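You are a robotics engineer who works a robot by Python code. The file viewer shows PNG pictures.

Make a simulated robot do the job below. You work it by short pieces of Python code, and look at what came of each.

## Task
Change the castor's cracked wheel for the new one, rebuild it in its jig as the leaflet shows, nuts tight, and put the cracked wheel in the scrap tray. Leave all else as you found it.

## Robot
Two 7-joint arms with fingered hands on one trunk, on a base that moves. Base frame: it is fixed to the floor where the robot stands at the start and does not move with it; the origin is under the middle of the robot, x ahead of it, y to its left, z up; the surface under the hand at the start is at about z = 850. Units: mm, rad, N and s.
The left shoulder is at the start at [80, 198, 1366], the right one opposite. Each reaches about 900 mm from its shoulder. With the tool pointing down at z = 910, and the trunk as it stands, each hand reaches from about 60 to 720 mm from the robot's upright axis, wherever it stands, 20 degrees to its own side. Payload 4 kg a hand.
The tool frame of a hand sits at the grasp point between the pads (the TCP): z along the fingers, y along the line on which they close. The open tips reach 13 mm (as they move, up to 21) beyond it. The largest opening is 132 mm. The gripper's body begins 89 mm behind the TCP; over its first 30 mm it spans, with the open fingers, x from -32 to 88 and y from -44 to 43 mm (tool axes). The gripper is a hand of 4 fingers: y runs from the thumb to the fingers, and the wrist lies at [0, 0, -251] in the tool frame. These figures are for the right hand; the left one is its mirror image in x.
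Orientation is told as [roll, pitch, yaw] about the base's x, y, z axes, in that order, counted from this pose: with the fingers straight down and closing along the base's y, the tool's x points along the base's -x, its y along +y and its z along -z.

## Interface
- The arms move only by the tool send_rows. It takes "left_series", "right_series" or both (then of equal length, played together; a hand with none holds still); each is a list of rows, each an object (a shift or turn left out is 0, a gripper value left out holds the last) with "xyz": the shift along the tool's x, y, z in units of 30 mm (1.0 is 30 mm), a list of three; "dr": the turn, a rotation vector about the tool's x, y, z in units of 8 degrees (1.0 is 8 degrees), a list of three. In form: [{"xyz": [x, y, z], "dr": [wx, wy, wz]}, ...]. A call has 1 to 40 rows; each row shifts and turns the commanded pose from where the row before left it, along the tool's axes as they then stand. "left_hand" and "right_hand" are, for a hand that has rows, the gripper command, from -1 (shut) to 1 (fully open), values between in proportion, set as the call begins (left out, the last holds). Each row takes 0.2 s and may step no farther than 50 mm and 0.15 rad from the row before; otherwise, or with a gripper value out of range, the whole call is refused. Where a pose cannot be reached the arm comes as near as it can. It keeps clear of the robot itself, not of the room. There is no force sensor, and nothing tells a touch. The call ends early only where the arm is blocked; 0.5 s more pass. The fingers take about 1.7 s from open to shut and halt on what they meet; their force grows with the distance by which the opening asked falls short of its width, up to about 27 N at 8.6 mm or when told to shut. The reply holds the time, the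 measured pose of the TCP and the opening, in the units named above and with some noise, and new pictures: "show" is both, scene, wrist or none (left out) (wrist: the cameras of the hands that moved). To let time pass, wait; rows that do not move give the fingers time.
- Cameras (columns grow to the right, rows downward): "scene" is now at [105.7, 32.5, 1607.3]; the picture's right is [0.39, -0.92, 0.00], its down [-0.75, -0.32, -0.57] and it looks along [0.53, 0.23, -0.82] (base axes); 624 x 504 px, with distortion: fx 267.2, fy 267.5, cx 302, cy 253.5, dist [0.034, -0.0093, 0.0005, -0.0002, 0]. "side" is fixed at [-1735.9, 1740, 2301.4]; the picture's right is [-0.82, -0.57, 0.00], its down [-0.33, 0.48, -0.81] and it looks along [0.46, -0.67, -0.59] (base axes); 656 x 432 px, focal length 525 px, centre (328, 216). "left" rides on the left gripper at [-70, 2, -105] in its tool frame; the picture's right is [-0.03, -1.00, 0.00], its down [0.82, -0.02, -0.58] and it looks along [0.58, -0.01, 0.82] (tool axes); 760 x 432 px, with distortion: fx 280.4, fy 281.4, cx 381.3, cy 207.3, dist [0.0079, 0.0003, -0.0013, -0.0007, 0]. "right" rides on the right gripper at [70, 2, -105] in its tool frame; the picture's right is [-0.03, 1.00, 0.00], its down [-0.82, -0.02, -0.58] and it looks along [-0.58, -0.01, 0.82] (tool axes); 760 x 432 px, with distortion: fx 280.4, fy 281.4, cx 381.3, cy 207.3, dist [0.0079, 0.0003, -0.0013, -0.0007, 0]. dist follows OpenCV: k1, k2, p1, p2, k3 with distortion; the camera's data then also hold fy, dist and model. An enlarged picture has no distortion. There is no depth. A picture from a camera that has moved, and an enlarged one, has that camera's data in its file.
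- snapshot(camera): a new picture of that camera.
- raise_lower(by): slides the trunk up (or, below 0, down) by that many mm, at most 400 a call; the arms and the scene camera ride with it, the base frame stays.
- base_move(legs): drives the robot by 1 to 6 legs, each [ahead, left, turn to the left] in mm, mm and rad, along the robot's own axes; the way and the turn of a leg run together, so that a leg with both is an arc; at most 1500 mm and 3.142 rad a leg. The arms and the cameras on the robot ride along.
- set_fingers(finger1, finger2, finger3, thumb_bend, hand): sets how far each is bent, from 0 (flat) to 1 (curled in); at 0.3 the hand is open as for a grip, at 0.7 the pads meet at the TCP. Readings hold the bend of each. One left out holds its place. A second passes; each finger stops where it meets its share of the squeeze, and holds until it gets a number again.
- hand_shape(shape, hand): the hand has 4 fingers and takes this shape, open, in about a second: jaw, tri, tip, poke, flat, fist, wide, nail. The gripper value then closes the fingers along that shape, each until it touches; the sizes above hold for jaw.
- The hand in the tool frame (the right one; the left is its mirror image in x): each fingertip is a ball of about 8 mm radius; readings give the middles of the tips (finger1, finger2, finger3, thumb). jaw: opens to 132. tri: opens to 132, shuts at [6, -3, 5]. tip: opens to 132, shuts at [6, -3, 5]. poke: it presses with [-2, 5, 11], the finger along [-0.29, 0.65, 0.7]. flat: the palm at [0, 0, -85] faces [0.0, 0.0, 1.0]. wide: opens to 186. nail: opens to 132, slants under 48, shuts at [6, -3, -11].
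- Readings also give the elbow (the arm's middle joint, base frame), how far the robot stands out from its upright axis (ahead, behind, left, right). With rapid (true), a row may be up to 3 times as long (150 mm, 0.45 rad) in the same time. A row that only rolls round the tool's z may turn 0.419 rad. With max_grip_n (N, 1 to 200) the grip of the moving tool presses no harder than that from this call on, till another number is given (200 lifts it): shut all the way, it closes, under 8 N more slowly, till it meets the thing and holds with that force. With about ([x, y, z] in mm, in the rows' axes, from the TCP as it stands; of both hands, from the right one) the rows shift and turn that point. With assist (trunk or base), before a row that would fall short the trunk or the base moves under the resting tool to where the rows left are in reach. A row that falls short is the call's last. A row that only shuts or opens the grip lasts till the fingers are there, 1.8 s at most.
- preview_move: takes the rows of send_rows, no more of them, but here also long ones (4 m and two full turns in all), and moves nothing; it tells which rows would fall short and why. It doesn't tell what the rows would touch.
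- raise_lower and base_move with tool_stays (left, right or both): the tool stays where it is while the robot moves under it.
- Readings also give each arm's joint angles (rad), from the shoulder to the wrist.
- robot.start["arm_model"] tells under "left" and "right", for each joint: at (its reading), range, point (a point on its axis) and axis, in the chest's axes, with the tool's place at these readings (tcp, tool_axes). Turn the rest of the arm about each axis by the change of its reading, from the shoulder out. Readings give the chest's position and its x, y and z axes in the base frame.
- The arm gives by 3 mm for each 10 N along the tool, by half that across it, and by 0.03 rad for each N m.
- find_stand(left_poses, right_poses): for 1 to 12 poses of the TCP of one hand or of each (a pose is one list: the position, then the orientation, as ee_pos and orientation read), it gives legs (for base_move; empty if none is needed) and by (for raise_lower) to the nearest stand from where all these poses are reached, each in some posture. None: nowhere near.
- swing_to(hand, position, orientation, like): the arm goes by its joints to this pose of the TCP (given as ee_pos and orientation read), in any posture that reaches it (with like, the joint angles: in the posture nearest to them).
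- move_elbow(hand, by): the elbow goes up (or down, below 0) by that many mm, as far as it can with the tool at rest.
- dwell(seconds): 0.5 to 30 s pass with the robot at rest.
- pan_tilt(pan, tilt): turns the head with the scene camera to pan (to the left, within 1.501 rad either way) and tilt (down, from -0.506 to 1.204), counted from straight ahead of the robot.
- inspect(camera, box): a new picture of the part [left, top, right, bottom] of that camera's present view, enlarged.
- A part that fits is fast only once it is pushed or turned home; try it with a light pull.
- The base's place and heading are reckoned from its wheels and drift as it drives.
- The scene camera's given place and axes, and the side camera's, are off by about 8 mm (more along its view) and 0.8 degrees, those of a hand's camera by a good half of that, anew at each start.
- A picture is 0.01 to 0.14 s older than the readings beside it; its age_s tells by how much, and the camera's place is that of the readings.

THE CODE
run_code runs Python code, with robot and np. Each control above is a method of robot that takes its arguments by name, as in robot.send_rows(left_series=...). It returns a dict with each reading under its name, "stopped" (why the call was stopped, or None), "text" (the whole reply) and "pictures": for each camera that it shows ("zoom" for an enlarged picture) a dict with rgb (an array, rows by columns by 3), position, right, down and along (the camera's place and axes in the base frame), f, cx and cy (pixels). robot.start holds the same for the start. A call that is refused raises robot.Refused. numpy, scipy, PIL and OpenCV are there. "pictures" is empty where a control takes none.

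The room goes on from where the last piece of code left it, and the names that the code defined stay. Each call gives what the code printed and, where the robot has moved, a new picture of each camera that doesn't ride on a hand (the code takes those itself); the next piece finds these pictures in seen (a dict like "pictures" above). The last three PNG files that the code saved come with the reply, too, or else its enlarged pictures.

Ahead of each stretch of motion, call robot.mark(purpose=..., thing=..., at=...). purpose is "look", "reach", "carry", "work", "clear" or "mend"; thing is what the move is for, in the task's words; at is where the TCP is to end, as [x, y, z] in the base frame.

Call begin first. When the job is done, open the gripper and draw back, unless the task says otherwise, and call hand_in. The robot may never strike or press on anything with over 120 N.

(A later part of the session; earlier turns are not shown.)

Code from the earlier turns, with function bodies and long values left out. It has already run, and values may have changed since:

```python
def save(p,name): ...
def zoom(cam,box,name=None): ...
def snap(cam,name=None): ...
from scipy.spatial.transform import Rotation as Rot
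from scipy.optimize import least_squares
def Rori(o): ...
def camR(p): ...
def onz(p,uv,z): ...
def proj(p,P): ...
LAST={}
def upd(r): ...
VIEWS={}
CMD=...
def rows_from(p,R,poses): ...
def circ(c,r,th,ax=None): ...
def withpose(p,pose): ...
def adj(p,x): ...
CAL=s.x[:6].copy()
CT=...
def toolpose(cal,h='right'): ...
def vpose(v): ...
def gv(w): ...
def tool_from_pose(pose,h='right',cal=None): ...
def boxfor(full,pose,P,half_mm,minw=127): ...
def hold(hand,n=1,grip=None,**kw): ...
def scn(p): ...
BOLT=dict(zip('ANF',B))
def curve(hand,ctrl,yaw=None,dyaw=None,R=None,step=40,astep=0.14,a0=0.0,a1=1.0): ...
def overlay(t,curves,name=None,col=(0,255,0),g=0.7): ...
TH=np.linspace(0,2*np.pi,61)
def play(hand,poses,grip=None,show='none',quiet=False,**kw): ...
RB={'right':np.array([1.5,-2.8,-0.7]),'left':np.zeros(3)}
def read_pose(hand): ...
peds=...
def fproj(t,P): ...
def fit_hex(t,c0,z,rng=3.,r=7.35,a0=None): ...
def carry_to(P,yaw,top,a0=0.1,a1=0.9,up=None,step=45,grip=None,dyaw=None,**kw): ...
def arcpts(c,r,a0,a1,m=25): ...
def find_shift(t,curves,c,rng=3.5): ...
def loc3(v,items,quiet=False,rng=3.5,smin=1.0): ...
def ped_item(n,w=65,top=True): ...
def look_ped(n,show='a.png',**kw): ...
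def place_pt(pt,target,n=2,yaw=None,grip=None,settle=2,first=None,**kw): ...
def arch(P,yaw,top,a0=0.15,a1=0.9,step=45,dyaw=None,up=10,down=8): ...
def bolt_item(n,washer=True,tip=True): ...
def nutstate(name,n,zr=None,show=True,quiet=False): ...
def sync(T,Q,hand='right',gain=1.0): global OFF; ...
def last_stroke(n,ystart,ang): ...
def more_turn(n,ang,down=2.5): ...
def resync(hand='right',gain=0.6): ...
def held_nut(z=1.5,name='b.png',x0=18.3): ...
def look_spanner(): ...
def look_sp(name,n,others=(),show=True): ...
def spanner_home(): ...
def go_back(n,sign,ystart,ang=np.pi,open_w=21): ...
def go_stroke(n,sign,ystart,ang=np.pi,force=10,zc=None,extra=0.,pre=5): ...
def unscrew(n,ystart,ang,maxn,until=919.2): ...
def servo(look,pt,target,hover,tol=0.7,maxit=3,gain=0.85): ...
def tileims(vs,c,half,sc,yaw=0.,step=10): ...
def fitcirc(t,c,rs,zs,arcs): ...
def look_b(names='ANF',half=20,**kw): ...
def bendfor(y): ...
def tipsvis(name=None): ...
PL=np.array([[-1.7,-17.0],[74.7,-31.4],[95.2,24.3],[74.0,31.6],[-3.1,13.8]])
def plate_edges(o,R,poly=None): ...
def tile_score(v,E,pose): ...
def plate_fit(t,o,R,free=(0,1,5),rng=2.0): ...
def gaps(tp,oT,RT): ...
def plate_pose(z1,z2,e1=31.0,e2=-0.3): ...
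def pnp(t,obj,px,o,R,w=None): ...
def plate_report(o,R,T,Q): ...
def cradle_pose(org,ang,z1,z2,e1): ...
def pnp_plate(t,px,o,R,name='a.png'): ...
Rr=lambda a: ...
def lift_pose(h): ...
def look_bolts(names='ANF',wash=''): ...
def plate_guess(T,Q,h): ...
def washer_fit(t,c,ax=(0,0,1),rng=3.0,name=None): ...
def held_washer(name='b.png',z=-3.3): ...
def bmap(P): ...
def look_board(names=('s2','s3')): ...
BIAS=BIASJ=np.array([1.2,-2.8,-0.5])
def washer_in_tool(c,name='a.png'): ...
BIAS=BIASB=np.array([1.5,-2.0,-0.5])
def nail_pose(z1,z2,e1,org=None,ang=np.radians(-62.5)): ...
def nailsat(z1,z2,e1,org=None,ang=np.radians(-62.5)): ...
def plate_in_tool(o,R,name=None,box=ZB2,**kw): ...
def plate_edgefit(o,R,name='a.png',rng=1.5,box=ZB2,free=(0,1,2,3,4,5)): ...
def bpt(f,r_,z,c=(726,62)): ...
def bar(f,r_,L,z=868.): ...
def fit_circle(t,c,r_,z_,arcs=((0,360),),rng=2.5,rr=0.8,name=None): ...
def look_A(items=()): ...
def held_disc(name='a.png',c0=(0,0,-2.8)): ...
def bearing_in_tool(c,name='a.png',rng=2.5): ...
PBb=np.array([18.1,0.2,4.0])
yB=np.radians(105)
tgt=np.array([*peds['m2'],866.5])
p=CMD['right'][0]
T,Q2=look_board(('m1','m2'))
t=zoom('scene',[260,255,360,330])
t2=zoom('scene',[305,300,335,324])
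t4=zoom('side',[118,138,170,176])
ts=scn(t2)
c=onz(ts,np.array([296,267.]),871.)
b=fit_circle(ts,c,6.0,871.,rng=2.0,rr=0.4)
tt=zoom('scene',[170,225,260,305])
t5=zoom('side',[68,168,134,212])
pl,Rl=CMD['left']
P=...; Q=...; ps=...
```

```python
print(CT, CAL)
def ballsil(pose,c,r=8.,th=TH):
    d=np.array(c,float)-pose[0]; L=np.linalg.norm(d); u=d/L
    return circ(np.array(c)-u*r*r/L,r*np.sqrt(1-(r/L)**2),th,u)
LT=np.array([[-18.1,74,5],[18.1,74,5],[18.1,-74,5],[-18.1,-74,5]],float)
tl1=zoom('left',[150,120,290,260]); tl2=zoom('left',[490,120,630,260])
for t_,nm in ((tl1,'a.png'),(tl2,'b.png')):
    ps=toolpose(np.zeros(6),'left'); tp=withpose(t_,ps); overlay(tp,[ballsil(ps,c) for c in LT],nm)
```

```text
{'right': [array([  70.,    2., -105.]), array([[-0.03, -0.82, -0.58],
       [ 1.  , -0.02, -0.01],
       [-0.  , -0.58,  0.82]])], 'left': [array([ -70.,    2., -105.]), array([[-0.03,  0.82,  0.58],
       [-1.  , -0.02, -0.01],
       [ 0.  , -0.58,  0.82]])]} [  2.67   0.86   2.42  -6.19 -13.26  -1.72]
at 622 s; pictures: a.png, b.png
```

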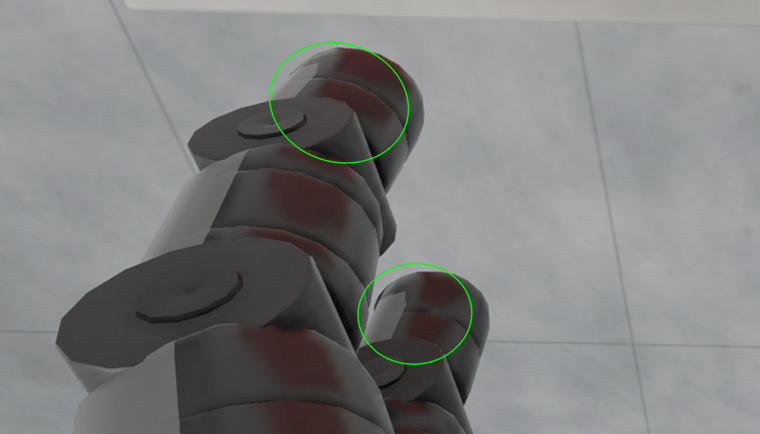

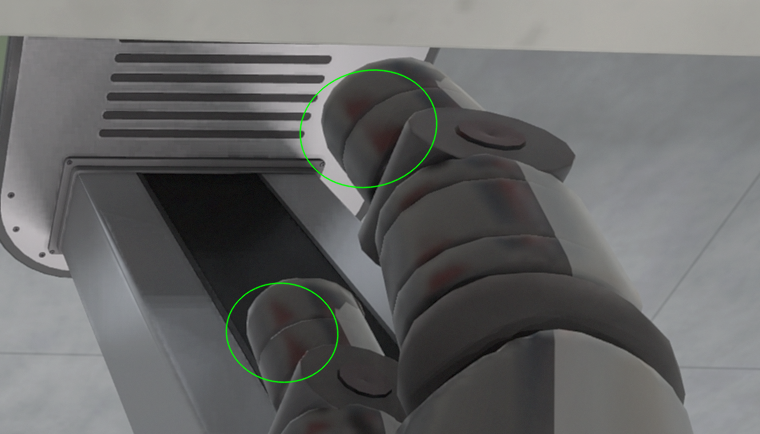

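```python
def ballarc(pos,c,a0=-35,a1=120,r=8.2):
    c=np.array(c,float); sg=np.sign(c[1]); d=c-pos; d/=np.linalg.norm(d)
    e1=np.array([0,-sg,0.]); e1-=d*(e1@d); e1/=np.linalg.norm(e1); e2=np.cross(d,e1); e2*=np.sign(e2[2])
    th=np.radians(np.arange(a0,a1,5)); return c+r*(np.cos(th)[:,None]*e1+np.sin(th)[:,None]*e2)
ps=toolpose(np.zeros(6),'left'); OB=[]
for c in LT:
    t_=withpose(tl1 if c[1]>0 else tl2,ps); uv,s=find_shift(t_,[ballarc(ps[0],c,0,120)],c,4.0); OB.append((t_,uv,c)); print(c,uv-proj(t_,c),s)
def f(x): 
    p_=toolpose(x,'left'); return np.concatenate([x[:3]/3,x[3:]/6]+[(proj(withpose(o[0],p_),o[2])-o[1])/2 for o in OB])
s=least_squares(f,np.zeros(6)); CALL=s.x; print(CALL,s.fun[6:]*2)
pL=toolpose(CALL,'left')
overlay(withpose(tl1,pL),[ballarc(pL[0],c) for c in LT],'a.png'); overlay(withpose(tl2,pL),[ballarc(pL[0],c) for c in LT],'b.png')
print(RB, read_pose('left'))
```

```text
[-18.1  74.    5. ] [14.   5.4] 2.8284271247461903
[18.1 74.   5. ] [15.   7.2] 2.8284271247461903
[ 18.1 -74.    5. ] [21.8 -5. ] 2.747939087277802
[-18.1 -74.    5. ] [ 24.2 -12. ] 2.8284271247461903
[-2.3   0.29  1.15  1.72 -3.23 13.21] [-0.3  -0.35 -0.15 -1.28  0.72 -0.98 -0.32  2.31]
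{'right': array([ 1.58, -2.28, -0.4 ]), 'left': array([0., 0., 0.])} (array([ 373.4,  520.6, 1032.2]), array([[-0.99, -0.16, -0.  ],
       [-0.16,  0.99, -0.  ],
       [ 0.  , -0.  , -1.  ]]))
at 622 s; pictures: a.png, b.png
```

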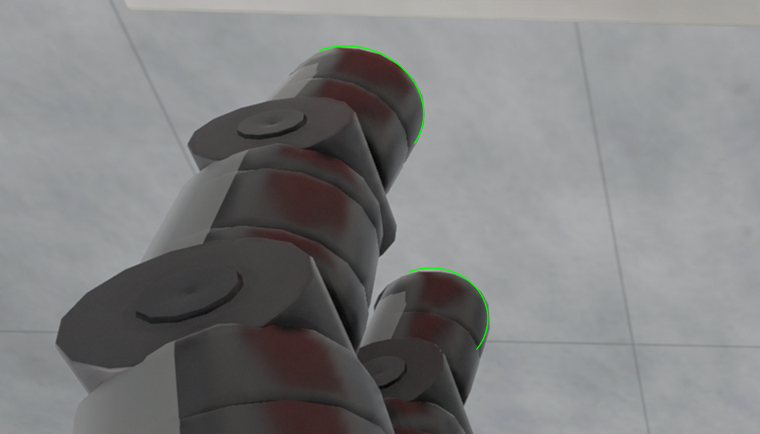

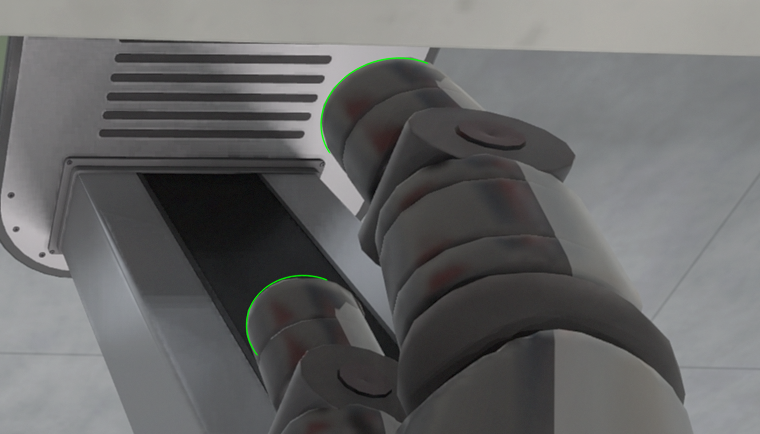

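```python
resync('left',1.0)
yL=np.radians(-81.8); QL=Rori([0,0,yL]); PW=np.array([526.4,329.3,887.5])
robot.mark(purpose='reach',thing='cracked wheel',at=list(PW))
Ph=PW+[0,0,30]
ps=curve('left',[Ph+[0,0,110],Ph+[0,0,50],Ph],yaw=yL,step=45,a0=0,a1=0.8)
r=play('left',ps+[(Ph,QL)]*2,grip=gv(118))
fl=snap('left'); save(fl,'b.png')
pose=adj(fl,CALL); 
tw=withpose(zoom('left',[270,60,490,230]),pose)
A_=np.array([526.4,329.3,0])
overlay(tw,[circ(A_+[0,0,896.7],11.5,TH),circ(A_+[0,0,896.7],37,TH),circ(A_+[0,0,890],50,TH),circ(A_+[0,0,919.5],3.3,TH)],'a.png')
print(LAST['left_joint angles'])
```

```text
t 626.0 l [526.1 331.  917.6] err [-0.3  1.7  0.1] rot [-1. -3. -0.] w 117.8 j7 2.224  
[0.04, -0.386, 1.176, 1.058, 2.276, 2.337, 2.224]
at 626 s; pictures: scene, side, b.png, a.png
```

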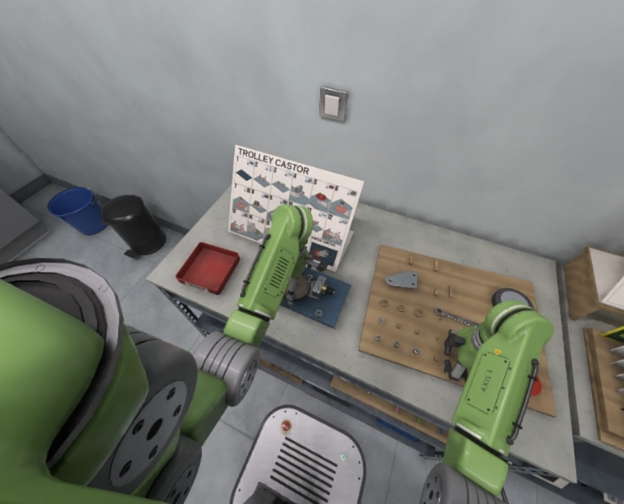

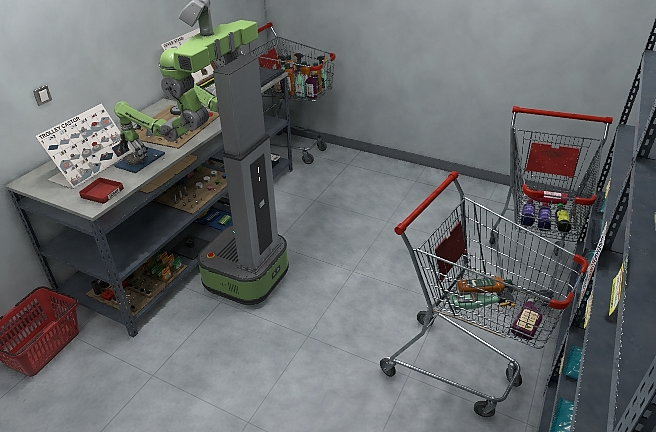

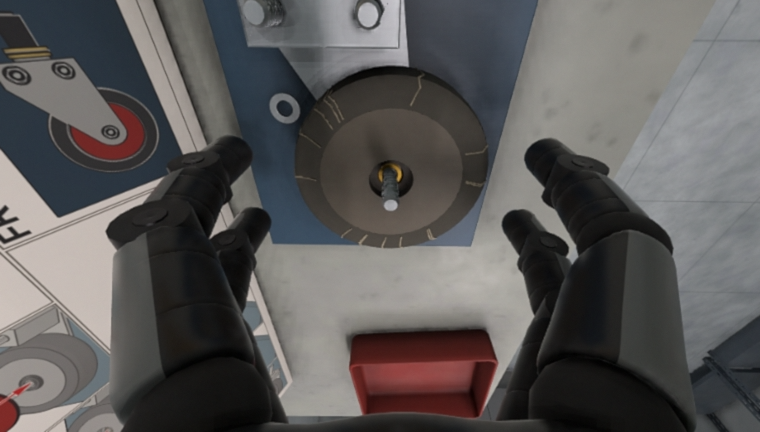

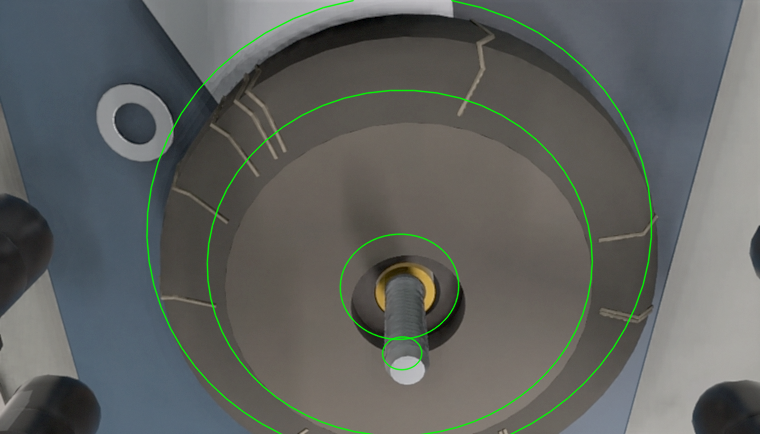

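```python
def locL(items,rng=7,name=None,prior=None):
    fl=snap('left'); pose=adj(fl,CALL); O=[]
    D0=np.zeros(6) if prior is None else np.r_[camR(fl).T@prior,0,0,0]; p0=adj(fl,CALL+D0)
    for n,c,cv,half in items:
        z=zoom('left',boxfor(fl,p0,c,half)); t=withpose(z,p0); uv,s=find_shift(t,cv,np.array(c,float),rng); O.append((z,uv,np.array(c,float),n,s,cv))
    def f(D):
        ps=adj(fl,CALL+D); return np.concatenate([(D-D0)[:3]/5,D[3:]/4]+[(proj(withpose(o[0],ps),o[2])-o[1])/1.5 for o in O])
    s=least_squares(f,D0,loss='soft_l1'); ps=adj(fl,CALL+s.x); T,Q=tool_from_pose(ps,'left',CALL)
    print('left TCP',T,'read',read_pose('left')[0],'cmd',CMD['left'][0],'D',camR(fl)@s.x[:3],s.x[3:],[(o[3],round(float(o[4]),1),np.round(1.5*s.fun[6+2*i:8+2*i],1).tolist()) for i,o in enumerate(O)])
    return T,Q,ps,O,fl
W2=np.array([586.3,312,865.6])
items=[(n,BOLT[n],[circ(BOLT[n],3.3,TH)],14) for n in 'ANF']+[('W2',W2,[circ(W2,7.95,TH),circ(W2,4.4,TH)],18)]
T,Q,ps_,O,fl=locL(items,rng=6)
tw=withpose(zoom('left',[230,0,510,260]),ps_)
hub=fit_circle(tw,A_,35,896.7,rng=3,rr=1.4); seat=fit_circle(tw,A_,11.2,896.7,rng=3,rr=0.6); print(hub,seat)
overlay(tw,[circ(hub[1],hub[2],TH),circ(seat[1],seat[2],TH)]+[k for it in items for k in it[2]],'a.png')
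tt=scn(zoom('scene',[168,232,248,300])); save(tt,'b.png')
tr=withpose(zoom('left',[335,318,510,420]),ps_); save(tr,'c.png')
```

```text
left TCP [527.81 327.44 918.61] read [526.1 331.  917.6] cmd [526.4 329.3 917.5] D [ 1.85 -4.8   1.18] [-7.6   0.81  7.41] [('A', 1.6, [-0.2, 1.2]), ('N', 2.1, [-4.8, -0.3]), ('F', 1.6, [7.6, -0.8]), ('W2', 2.7, [0.2, 0.1])]
(np.float64(2.211102058633), array([525.21, 330.12, 896.7 ]), np.float64(36.20000000000004)) (np.float64(2.564388681529331), array([525.33, 330.13, 896.7 ]), np.float64(11.399999999999997))
at 626 s; pictures: a.png, b.png, c.png
```

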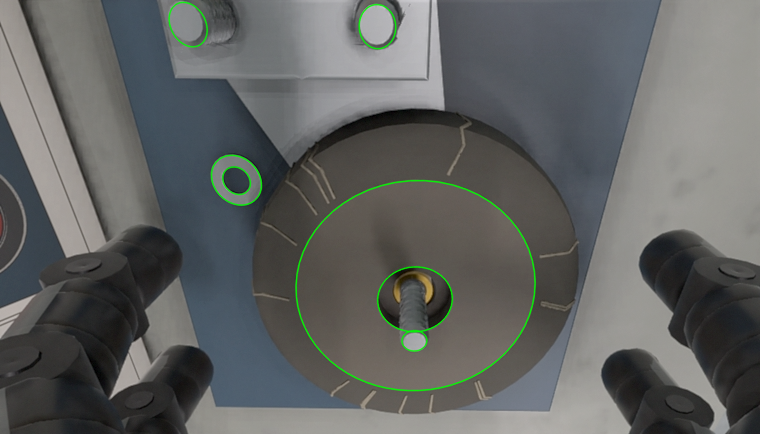

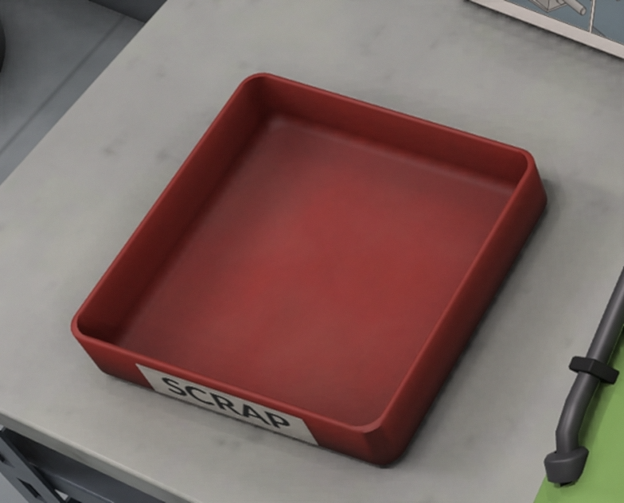

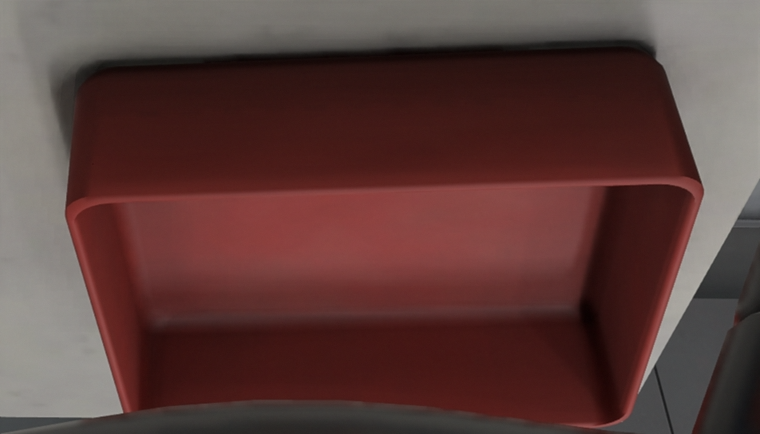

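```python
for z in (875,880,885,890):
    C=np.array([onz(tt,np.array(u,float),z) for u in ((252,68),(535,150),(377,437),(66,331))])
    print(z,C[:,:2].round(0).tolist(),np.linalg.norm(C-np.roll(C,1,0),axis=1).round(0),'left cam',[onz(tr,np.array(u,float),z)[:2].round(0).tolist() for u in ((62,203),(708,177))])
print([onz(tt,np.array(u,float),850)[:2].round(0).tolist() for u in ((393,470),(549,203),(103,375))],[onz(tr,np.array(u,float),850)[:2].round(0).tolist() for u in ((80,70),(657,45))])
```

```text
875 [[499.0, 705.0], [534.0, 562.0], [388.0, 522.0], [354.0, 669.0]] [150. 147. 152. 151.] left cam [[529.0, 574.0], [372.0, 540.0]]
880 [[497.0, 701.0], [532.0, 559.0], [386.0, 519.0], [353.0, 665.0]] [149. 146. 151. 150.] left cam [[529.0, 564.0], [378.0, 530.0]]
885 [[496.0, 697.0], [530.0, 556.0], [385.0, 516.0], [352.0, 661.0]] [148. 145. 150. 149.] left cam [[530.0, 553.0], [384.0, 521.0]]
890 [[494.0, 692.0], [528.0, 552.0], [384.0, 513.0], [351.0, 658.0]] [147. 144. 149. 148.] left cam [[530.0, 542.0], [389.0, 511.0]]
[[386.0, 520.0], [526.0, 553.0], [352.0, 658.0]] [[528.0, 557.0], [383.0, 524.0]]
at 626 s; pictures: none, as the robot has not moved
```

```python
TRAY=np.array([440.8,607.5]); TL_,QL_=T.copy(),Q.copy()
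pl,Rl=CMD['left']
for yw in (-30.5,-120.5):
    Pt=np.array([*TRAY,872.])
    ps=curve('left',[pl+[0,0,70],Pt+[0,0,110],Pt],yaw=np.radians(yw),step=45,a0=0.1,a1=0.8)
    print(yw,robot.preview_move(left_series=rows_from(pl,Rl,ps))['text'][:400])
tw2=scn(zoom('scene',[484,280,544,328])); save(tw2,'a.png')
pr,Rr=CMD['right']
for tilt in (0,5,8,10,12,15):
    Qw=Rori([0,0,np.radians(-10)])@Rot.from_rotvec([0,-np.radians(tilt),0]).as_matrix()
    Pt=np.array([823,-235.5,872.])-Qw@np.array([0,0,5.])
    ps=curve('right',[pr+[0,0,70],Pt+[0,0,70],Pt],R=Qw,dyaw=np.radians(-115),step=45,a0=0.0,a1=0.8)
    print(tilt,'wrist',(Pt+Qw@[0,0,-251]).round(0),robot.preview_move(right_series=rows_from(pr,Rr,ps))['text'][:330])
```

```text
-30.5 every row is in reach
left fingertips at the last pose, as now bent (base frame): [[489.0, 655.0, 867.0], [458.0, 673.0, 867.0], [391.0, 559.0, 867.0], [422.0, 540.0, 867.0]]
-120.5 every row is in reach
left fingertips at the last pose, as now bent (base frame): [[488.0, 558.0, 867.0], [506.0, 589.0, 867.0], [392.0, 656.0, 867.0], [373.0, 626.0, 867.0]]
0 wrist [ 823. -236. 1128.] right hand would fall short: row 17 (row 17: the arm is stretched; short by 20.0 mm and 0.0 rad; the last pose is in reach with the trunk moved by -50.0 mm; with assist the robot looks for a place from which the rows are in reach)
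right fingertips at the last pose, as now bent (base frame): [[805.0, -217.0, 888.0], [841.0, -223.
5 wrist [ 801. -232. 1127.] every row is in reach
right fingertips at the last pose, as now bent (base frame): [[804.0, -216.0, 887.0], [839.0, -223.0, 890.0], [835.0, -248.0, 890.0], [798.0, -242.0, 887.0]]
8 wrist [ 788. -229. 1126.] every row is in reach
right fingertips at the last pose, as now bent (base frame): [[803.0, -216.0, 886.0], [838.0, -223.0, 891.0], [834.0, -248.0, 891.0], [798.0, -242.0, 885.0]]
10 wrist [ 779. -228. 1124.] every row is in reach
right fingertips at the last pose, as now bent (base frame): [[803.0, -216.0, 885.0], [838.0, -222.0, 891.0], [833.0, -248.0, 891.0], [797.0, -242.0, 885.0]]
12 wrist [ 771. -226. 1122.] every row is in reach
right fingertips at the last pose, as now bent (base frame): [[802.0, -216.0, 884.0], [837.0, -223.0, 892.0], [832.0, -248.0, 892.0], [797.0, -242.0, 884.0]]
15 wrist [ 758. -224. 1119.] every row is in reach
right fingertips at the last pose, as now bent (base frame): [[802.0, -216.0, 883.0], [836.0, -222.0, 893.0], [832.0, -248.0, 893.0], [796.0, -242.0, 883.0]]
at 626 s; pictures: scene, side, a.png
```

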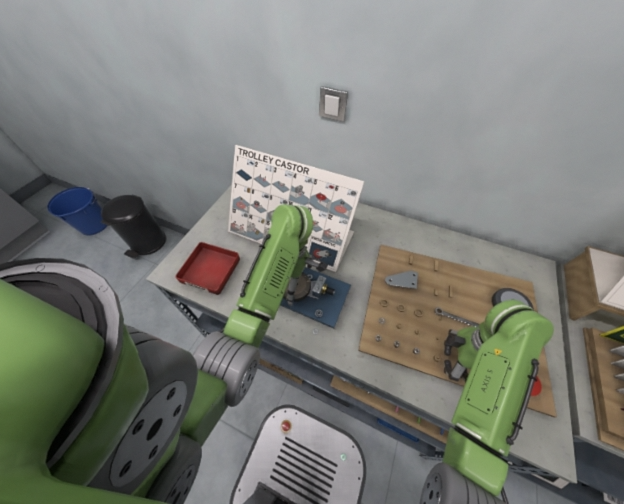

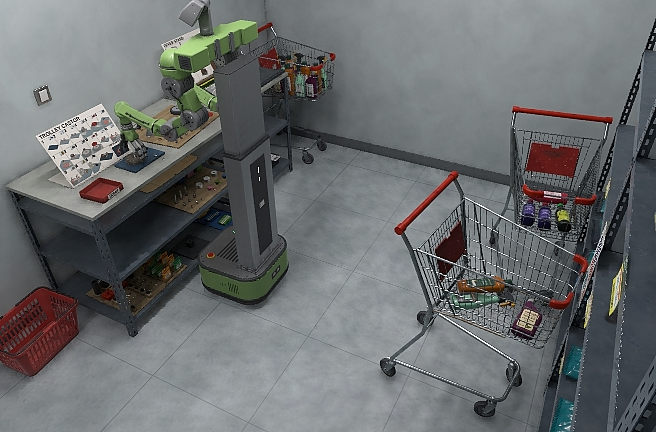

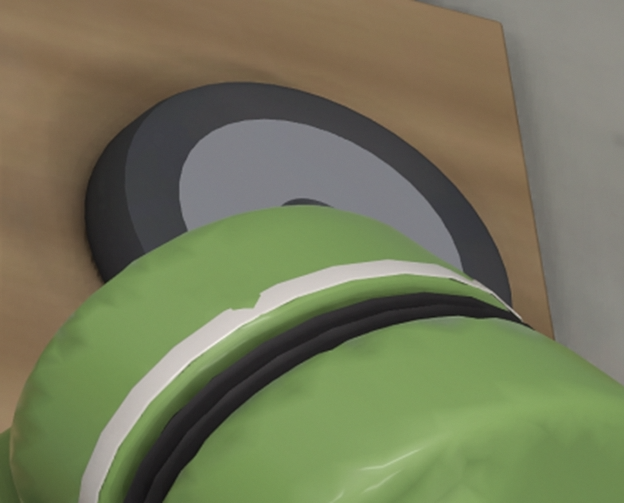

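```python
def syncL(T,Q,gain=1.0):
    p,R=CMD['left']; CMD['left']=[p+gain*(T-p),R]
LB=TL_-read_pose('left')[0]; print(LB)
syncL(TL_+np.array([0,-0.8,0]),QL_,0.9)
PWc=np.array([525.4,330.0,886.5])
robot.mark(purpose='reach',thing='cracked wheel',at=list(PWc))
ps=[(PWc+[0,0,16],QL),(PWc+[0,0,5],QL),(PWc,QL),(PWc,QL)]
r=play('left',ps,grip=gv(108))
def wheel_in_tool(hand='left',zt=-10.,name='a.png',c0=(0,0),ax=(0,0,1),rng=4):
    cal=CALL if hand=='left' else CAL
    t=withpose(zoom(hand,[250,80,510,270]),toolpose(cal,hand)); best=(-1,)
    for z in np.arange(zt-3,zt+3.1,0.5):
        c=np.array([c0[0],c0[1],z]); cv=[circ(c,36.2,TH,ax),circ(c,11.4,TH,ax)]; uv,s=find_shift(t,cv,c,rng)
        if s>best[0]: best=(s,onz(t,uv,z))
    P=best[1]; overlay(t,[circ(P,36.2,TH,ax),circ(P,11.4,TH,ax)],name); print('wheel top centre in tool',P,'score %.2f'%best[0]); return P
Pw=wheel_in_tool(); save(snap('left'),'b.png'); print(LAST['left_fingertips'])
save(zoom('side',[112,132,160,166]),'c.png')
```

```text
[ 1.71 -3.56  1.01]
t 627.3 l [522.9 334.3 887. ] err [-2.5  4.3  0.5] rot [-1. -3. -0.] w 102.0 j7 2.283  
wheel top centre in tool [ 0.05  0.07 -9.5 ] score 2.25
[[-17.8, 61.8, 4.7], [17.7, 61.9, 5.9], [17.7, -62.6, 5.0], [-18.3, -61.9, 4.8]]
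at 627 s; pictures: scene, side, a.png, b.png, c.png
```

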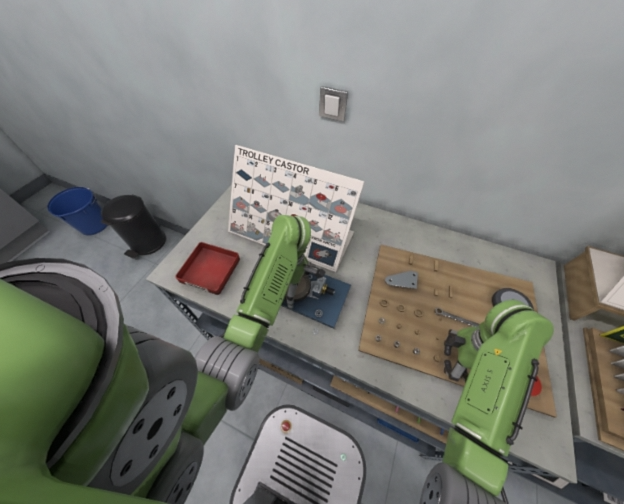

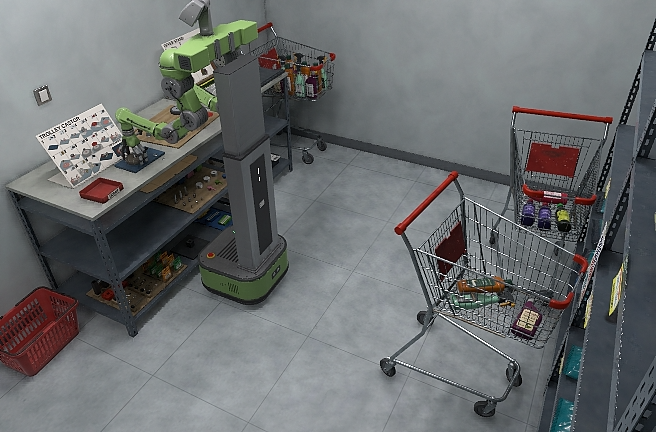

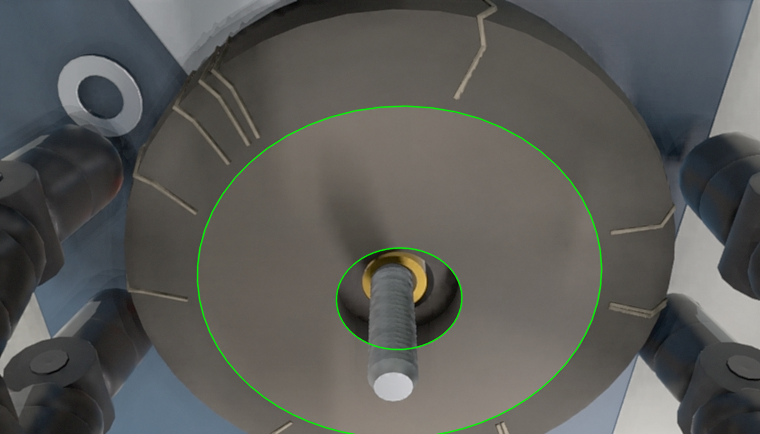

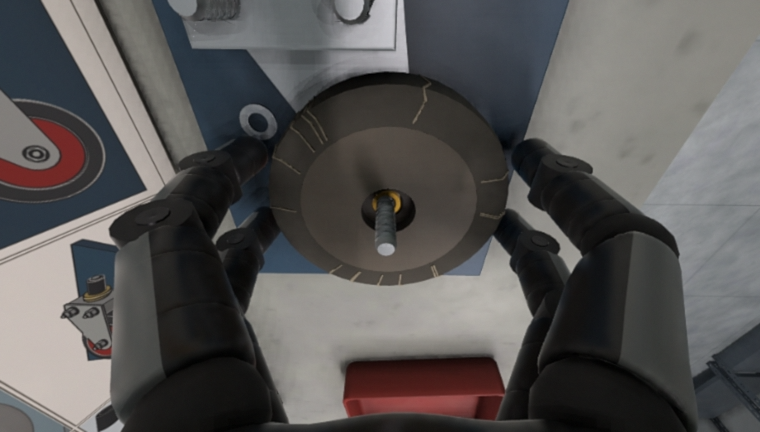

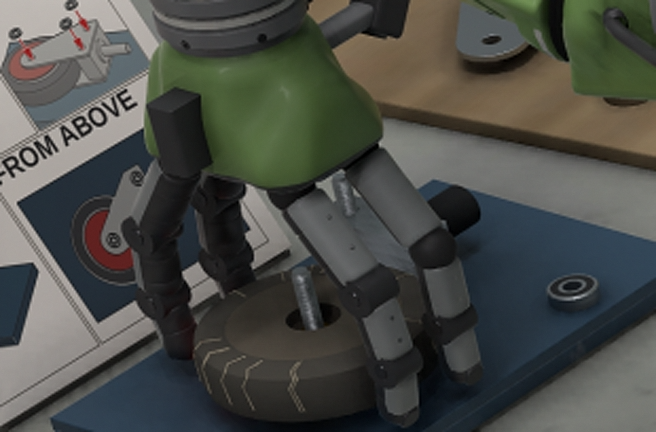

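```python
r=hold('left',3,grip=-1,max_grip_n=14); print(LAST['left_fingertips'])
Pw=wheel_in_tool(name='a.png')
robot.mark(purpose='carry',thing='cracked wheel',at=[*TRAY,872])
p=CMD['left'][0].copy()
r=play('left',[(p+[0,0,d],QL) for d in (2,5,9)])
print(LAST['left_fingertips'])
Pw=wheel_in_tool(name='b.png'); save(zoom('side',[118,138,160,166]),'c.png')
```

```text
t 629.0 l [523.2 334.4 887.3] err [-2.2  4.4  0.8] rot [-1. -3.  2.] w 87.2 j7 2.283  
[[-18.6, 51.8, 4.8], [18.2, 51.4, 4.8], [18.0, -51.3, 4.7], [-18.8, -52.3, 6.1]]
wheel top centre in tool [-0.   -0.15 -9.  ] score 2.28
t 630.1 l [522.9 332.6 893.3] err [-2.5  2.6 -2.2] rot [-1. -3.  2.] w 86.9 j7 2.267  
[[-18.6, 51.8, 4.8], [17.7, 50.9, 6.0], [18.0, -51.3, 4.7], [-18.8, -52.3, 6.1]]
wheel top centre in tool [-0.14 -0.22 -9.  ] score 2.33
at 630 s; pictures: scene, side, a.png, b.png, c.png
```

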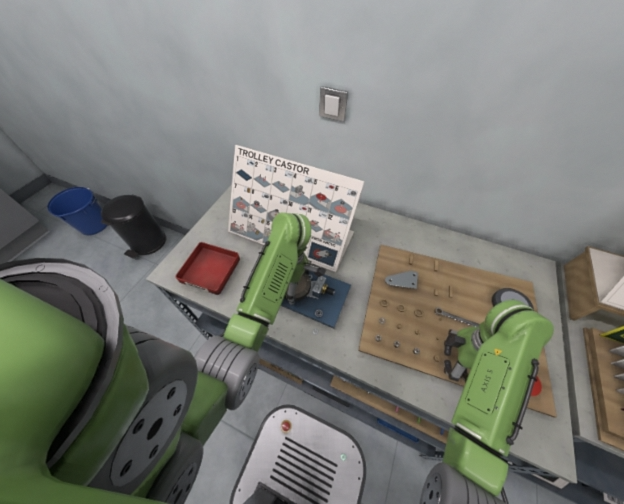

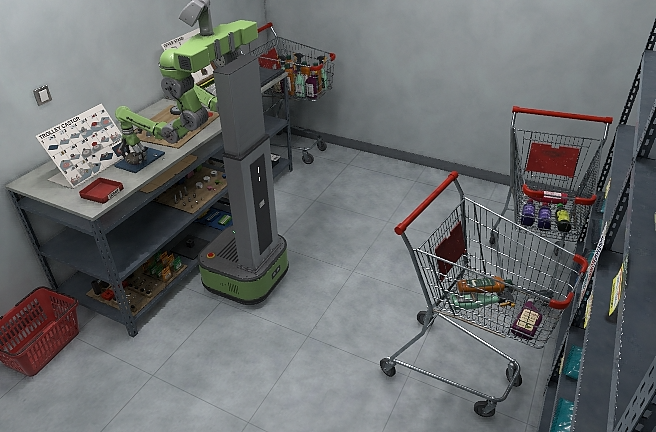

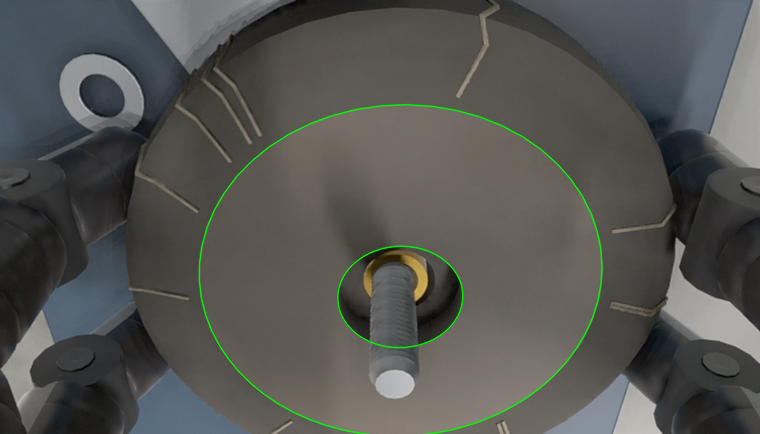

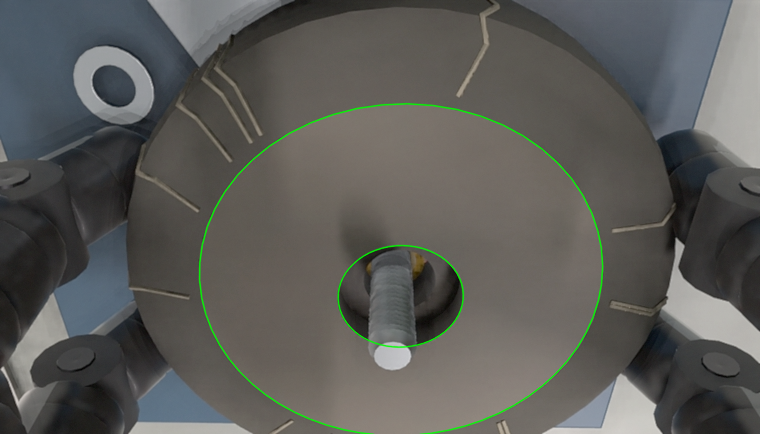

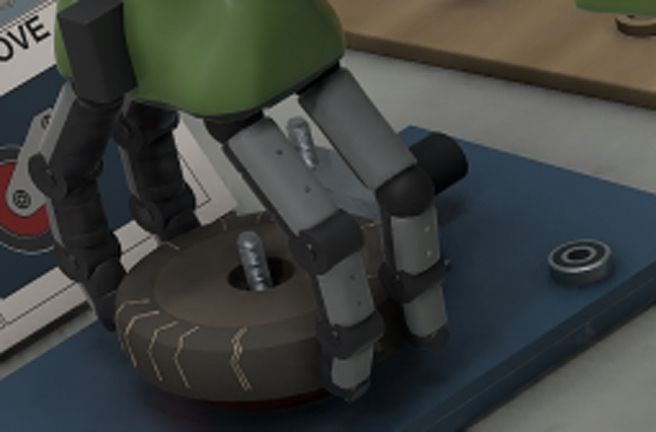

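```python
t=withpose(zoom('left',[340,190,440,260]),toolpose(CALL,'left'))
for z in (-24,-25.5,-27):
    c=np.array([0,0,z]); uv,s=find_shift(t,[circ(c,3.3,TH)],c,4); print(z,onz(t,uv,z),s)
p=CMD['left'][0].copy()+[0.5,1.0,0]
r=play('left',[(p+[0,0,d],QL) for d in (5,11,18,26,35,45,56)])
Pw=wheel_in_tool(name='b.png'); save(zoom('side',[118,132,160,166]),'c.png')
```

```text
-24 [  0.2    1.45 -24.  ] 1.7912256314145913
-25.5 [ -1.1    1.43 -25.5 ] 1.7607932971377016
-27 [ -2.41   1.49 -27.  ] 1.7469876991613125
t 631.9 l [522.6 334.2 952.3] err [-3.3  3.2  0.8] rot [-1. -3.  2.] w 86.9 j7 2.119  
wheel top centre in tool [-0.14 -0.22 -9.  ] score 2.46
at 632 s; pictures: scene, side, b.png, c.png
```

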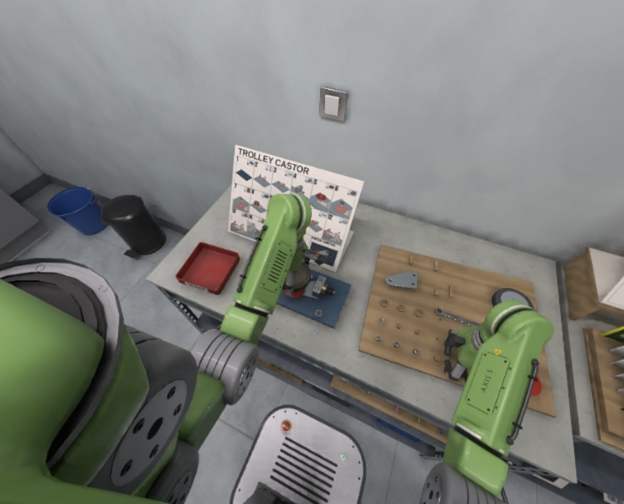

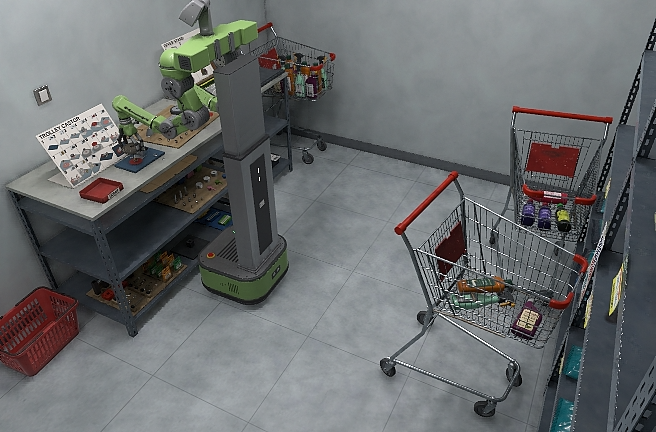

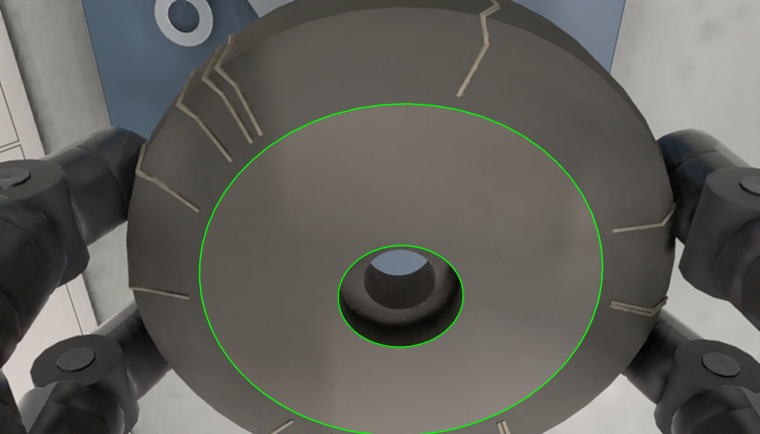

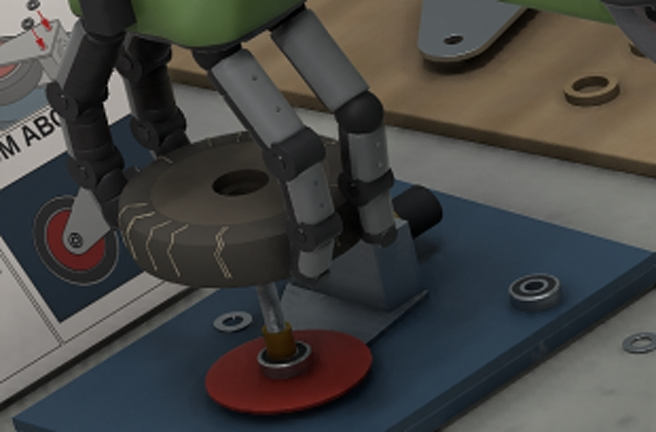

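```python
tf=withpose(zoom('right',[370,120,660,330]),toolpose(CAL)); 
gl=[]
for x in (18.3,):
    pass
save(tf,'a.png'); print(tf['rgb'].shape, LAST['right_fingertips'])
save(zoom('scene',[436,316,496,392]),'b.png')
```

```text
(434, 760, 3) [[18.1, 13.3, -11.4], [-17.9, 13.0, -10.6], [-18.4, -12.7, -10.9], [18.7, -13.0, -10.8]]
at 632 s; pictures: a.png, b.png
```

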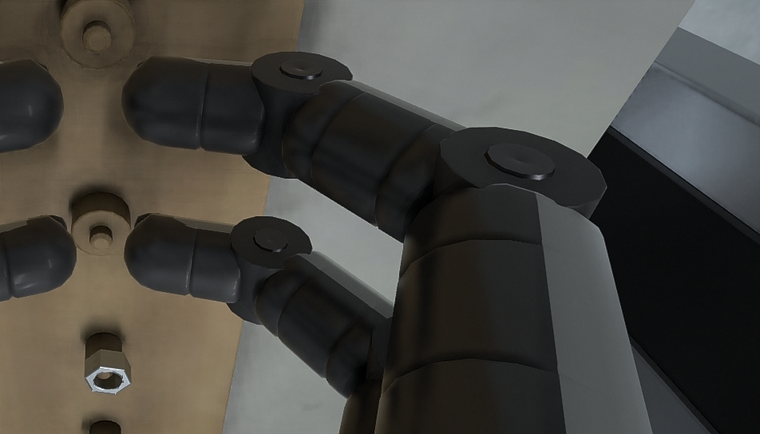

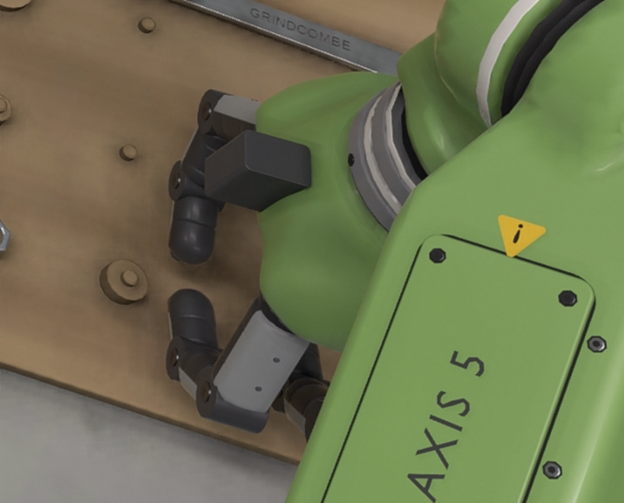

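```python
def onx(t,uv,x):
    a=onz(t,np.array(uv,float),0.); o=t['position']; d=a-o; return o+d*(x-o[0])/d[0]
for w in (8,9,10,11):
    print(w,onx(tf,(301,69),18.3+w),onx(tf,(270,238),-18.3+w),onx(tf,(521,158),18.3+w),'r',np.linalg.norm(onx(tf,(352,75),18.3+w)-onx(tf,(251,68),18.3+w))/2,np.linalg.norm(onx(tf,(605,180),18.3+w)-onx(tf,(440,150),18.3+w))/2)
print(PL.round(1).tolist() if hasattr(PL,'round') else PL)
```

```text
8 [ 26.3   34.5  -15.46] [-10.3   34.4  -15.33] [ 26.3   54.52 -42.5 ] r 7.834312239219955 8.673612857438155
9 [ 27.3   33.78 -17.58] [ -9.3   34.01 -16.46] [ 27.3   53.32 -43.97] r 7.6456915550869855 8.464784980641994
10 [ 28.3   33.06 -19.7 ] [ -8.3   33.63 -17.59] [ 28.3   52.12 -45.44] r 7.457070870954013 8.255957103845821
11 [ 29.3   32.34 -21.82] [ -7.3   33.25 -18.71] [ 29.3   50.92 -46.91] r 7.268450186821037 8.047129227049654
[[-1.7, -17.0], [74.7, -31.4], [95.2, 24.3], [74.0, 31.6], [-3.1, 13.8]]
at 632 s; pictures: none, as the robot has not moved
```

```python
tz=scn(zoom('scene',[220,135,380,285])); save(tz,'a.png')
fo=withpose(fl,ps_); save(fl,'b.png')
print([onz(fo,np.array(u,float),851).round(1).tolist() for u in ((155,10),(190,105),(262,300),(288,378))])
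u8=np.array([np.cos(np.radians(8.2)),np.sin(np.radians(8.2)),0]); v8=np.array([-u8[1],u8[0],0]); F0=np.array([578.4,267.1,0])
def uvz(P): P=np.array(P,float); return np.array([(P-F0)@u8,(P-F0)@v8,P[2]]).round(1)
print([uvz(onz(fo,np.array(u,float),851)).tolist() for u in ((155,10),(190,105),(262,300),(288,378))])
```

```text
[[651.0, 278.3, 851.0], [645.2, 323.3, 851.0], [620.7, 506.3, 851.0], [602.0, 669.2, 851.0]]
[[73.4, 0.7, 851.0], [74.2, 46.1, 851.0], [76.0, 230.8, 851.0], [80.7, 394.6, 851.0]]
at 632 s; pictures: a.png, b.png
```

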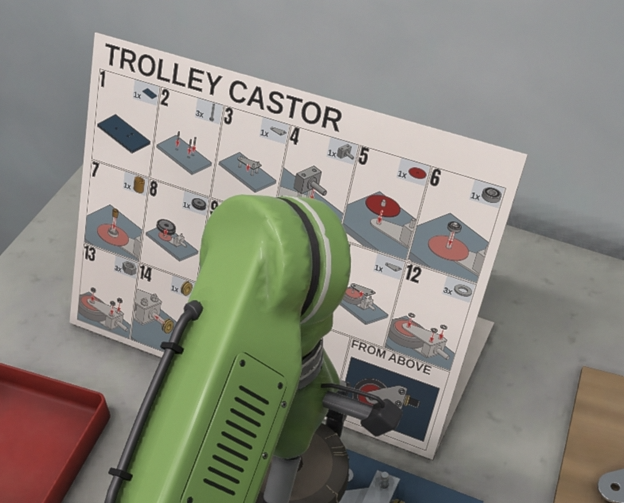

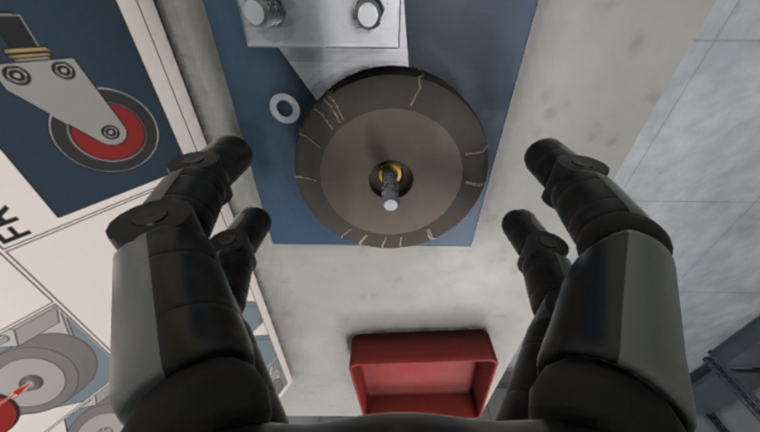

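```python
def onplane(t,uv,p0,n):
    a=onz(t,np.array(uv,float),0.); o=t['position']; d=a-o; return o+d*((p0-o)@n)/(d@n)
br=onz(tz,np.array([432,459.]),851); print('BR',uvz(br))
tr_=onplane(tz,(526,155),br,v8); print('TR',uvz(tr_)); lean=np.arctan2((tr_-br)@u8,tr_[2]-br[2]); print(np.degrees(lean))
print('BL',uvz(onz(tz,np.array([70,324.]),851)))
def nailhand(T,Q,o=16):
    pts=[]
    for x in (18.3,-18.3):
        for sg in (1,-1):
            y=o/2+8; J=np.array([[x,sg*y,-10.8],[x,sg*(y+21.5),-15.5],[x,sg*(54+(y-13)*0.6),-43],[x,sg*40,-90]])
            for a,b in zip(J[:-1],J[1:]): pts+=[a+(b-a)*k for k in np.linspace(0,1,10)]
    return T+np.array(pts)@Q.T
def boxd(P,lo,hi): return np.linalg.norm(np.maximum(0,np.maximum(lo-P,P-hi)),axis=1)
for yw in (24,28,32,36,40,48):
    Q=Rori([0,0,np.radians(yw)]); T=np.array([586.3,312,861.3])-Q@np.array([18.3,0,0]); H=nailhand(T,Q); U=np.array([uvz(h) for h in H])
    dl=(73.5+(U[:,2]-851)*np.tan(lean)-U[:,0])*np.cos(lean)-9
    db=boxd(U,np.array([-45,-11,860]),np.array([11,11,902.7]))-9
    rr=np.linalg.norm(H[:,:2]-[526.4,329.3],axis=1); dd=np.hypot(np.maximum(0,rr-33.9),np.maximum(0,H[:,2]-870.7))-8.5
    print(yw,'leaflet %.1f block %.1f disc %.1f boltA %.1f'%(dl.min(),db.min(),dd.min(),rr.min()-13))
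```

```text
BR [ 74.1 -24.2 851. ]
TR [ 228.6  -24.2 1107.8]
31.03734513772968
BL [ 74.2 396.  851. ]
24 leaflet 16.1 block 2.9 disc 6.6 boltA 34.7
28 leaflet 14.7 block 5.0 disc 4.3 boltA 31.8
32 leaflet 13.5 block 7.0 disc 2.1 boltA 28.6
36 leaflet 12.4 block 8.9 disc 0.2 boltA 25.3
40 leaflet 11.5 block 10.8 disc -1.4 boltA 21.8
48 leaflet 10.5 block 14.2 disc -3.1 boltA 14.2
at 632 s; pictures: none, as the robot has not moved
```

```python
def play2(pl_,pr_,gl=None,gr=None,**kw):
    n=max(len(pl_),len(pr_)); pl_=pl_+[pl_[-1]]*(n-len(pl_)); pr_=pr_+[pr_[-1]]*(n-len(pr_))
    a=dict(left_series=rows_from(*CMD['left'],pl_),right_series=rows_from(*CMD['right'],pr_))
    if gl is not None: a['left_hand']=float(gl)
    if gr is not None: a['right_hand']=float(gr)
    r=upd(robot.send_rows(**a,**kw))
    for h,ps in (('left',pl_),('right',pr_)):
        CMD[h]=[ps[-1][0].copy(),ps[-1][1].copy()]; print('t %.1f'%r['time_s'],h,read_pose(h)[0].round(1),'err',(read_pose(h)[0]-CMD[h][0]).round(1),'w',r[h+'_grip_width'],'j7',r[h+'_joint angles'][6])
    odd=[l for l in r['text'].split('\n') if ':' not in l or 'row' in l or 'block' in l]; print(r['stopped'],odd)
    return r
resync(gain=0.5); BIAS=BIASJ.copy()
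yT=np.radians(-120.5); QT=Rori([0,0,yT]); Pt=np.array([*TRAY,915.]); pl=CMD['left'][0]
psl=curve('left',[pl+[-10,40,15],Pt+[0,0,55],Pt],yaw=yT,step=42,a0=0.1,a1=0.9)
yW=np.radians(30); QW=Rori([0,0,yW]); TW=np.array([586.3,312,865.6])-QW@np.array([18.3,0,-4.3]); Ph=TW.copy(); Ph[2]=926
pr=CMD['right'][0]
psr=curve('right',[pr+[0,0,80],Ph+[-10,-120,50],Ph],yaw=yW,step=45,a0=0.1,a1=0.8)
print(len(psl),len(psr),[x[0].round(0).tolist() for x in psr])
robot.mark(purpose='reach',thing='fallen washer (left hand carries the cracked wheel to the scrap tray)',at=list(TW))
r=play2(psl,psr+[psr[-1]]*2,gr=gv(16))
v,T,Q=look_bolts('ANF'); save(VIEWS[v]['full'],'b.png')
tw=withpose(zoom('right',boxfor(VIEWS[v]['full'],vpose(v),W2,22)),vpose(v)); print(washer_fit(tw,W2,name='a.png'))
save(zoom('scene',[168,200,350,335]),'c.png')
```

```text
9 14 [[567.0, -127.0, 901.0], [569.0, -94.0, 923.0], [572.0, -61.0, 935.0], [575.0, -27.0, 943.0], [577.0, 8.0, 948.0], [580.0, 43.0, 952.0], [583.0, 78.0, 954.0], [585.0, 113.0, 955.0], [588.0, 148.0, 954.0], [591.0, 183.0, 953.0], [594.0, 218.0, 949.0], [597.0, 258.0, 943.0], [600.0, 301.0, 933.0], [602.0, 321.0, 926.0]]
t 636.2 left [438.1 607.4 912.5] err [-2.7 -0.1 -2.5] w 86.1 j7 0.993
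t 636.2 right [605.  322.1 924.1] err [ 2.8  1.  -1.9] w 15.1 j7 1.271
None []
w195 TCP [603.58 321.   923.65] off [ 1.44 -0.15 -2.35] bias [ 1.61 -2.42 -0.5 ] res [('bA', 2.8, [0.2, 1.3]), ('bF', 2.0, [-0.2, -1.0])]
(array([586.32, 311.56, 865.6 ]), np.float64(2.8284271247461916))
at 636 s; pictures: scene, side, b.png, a.png, c.png
```

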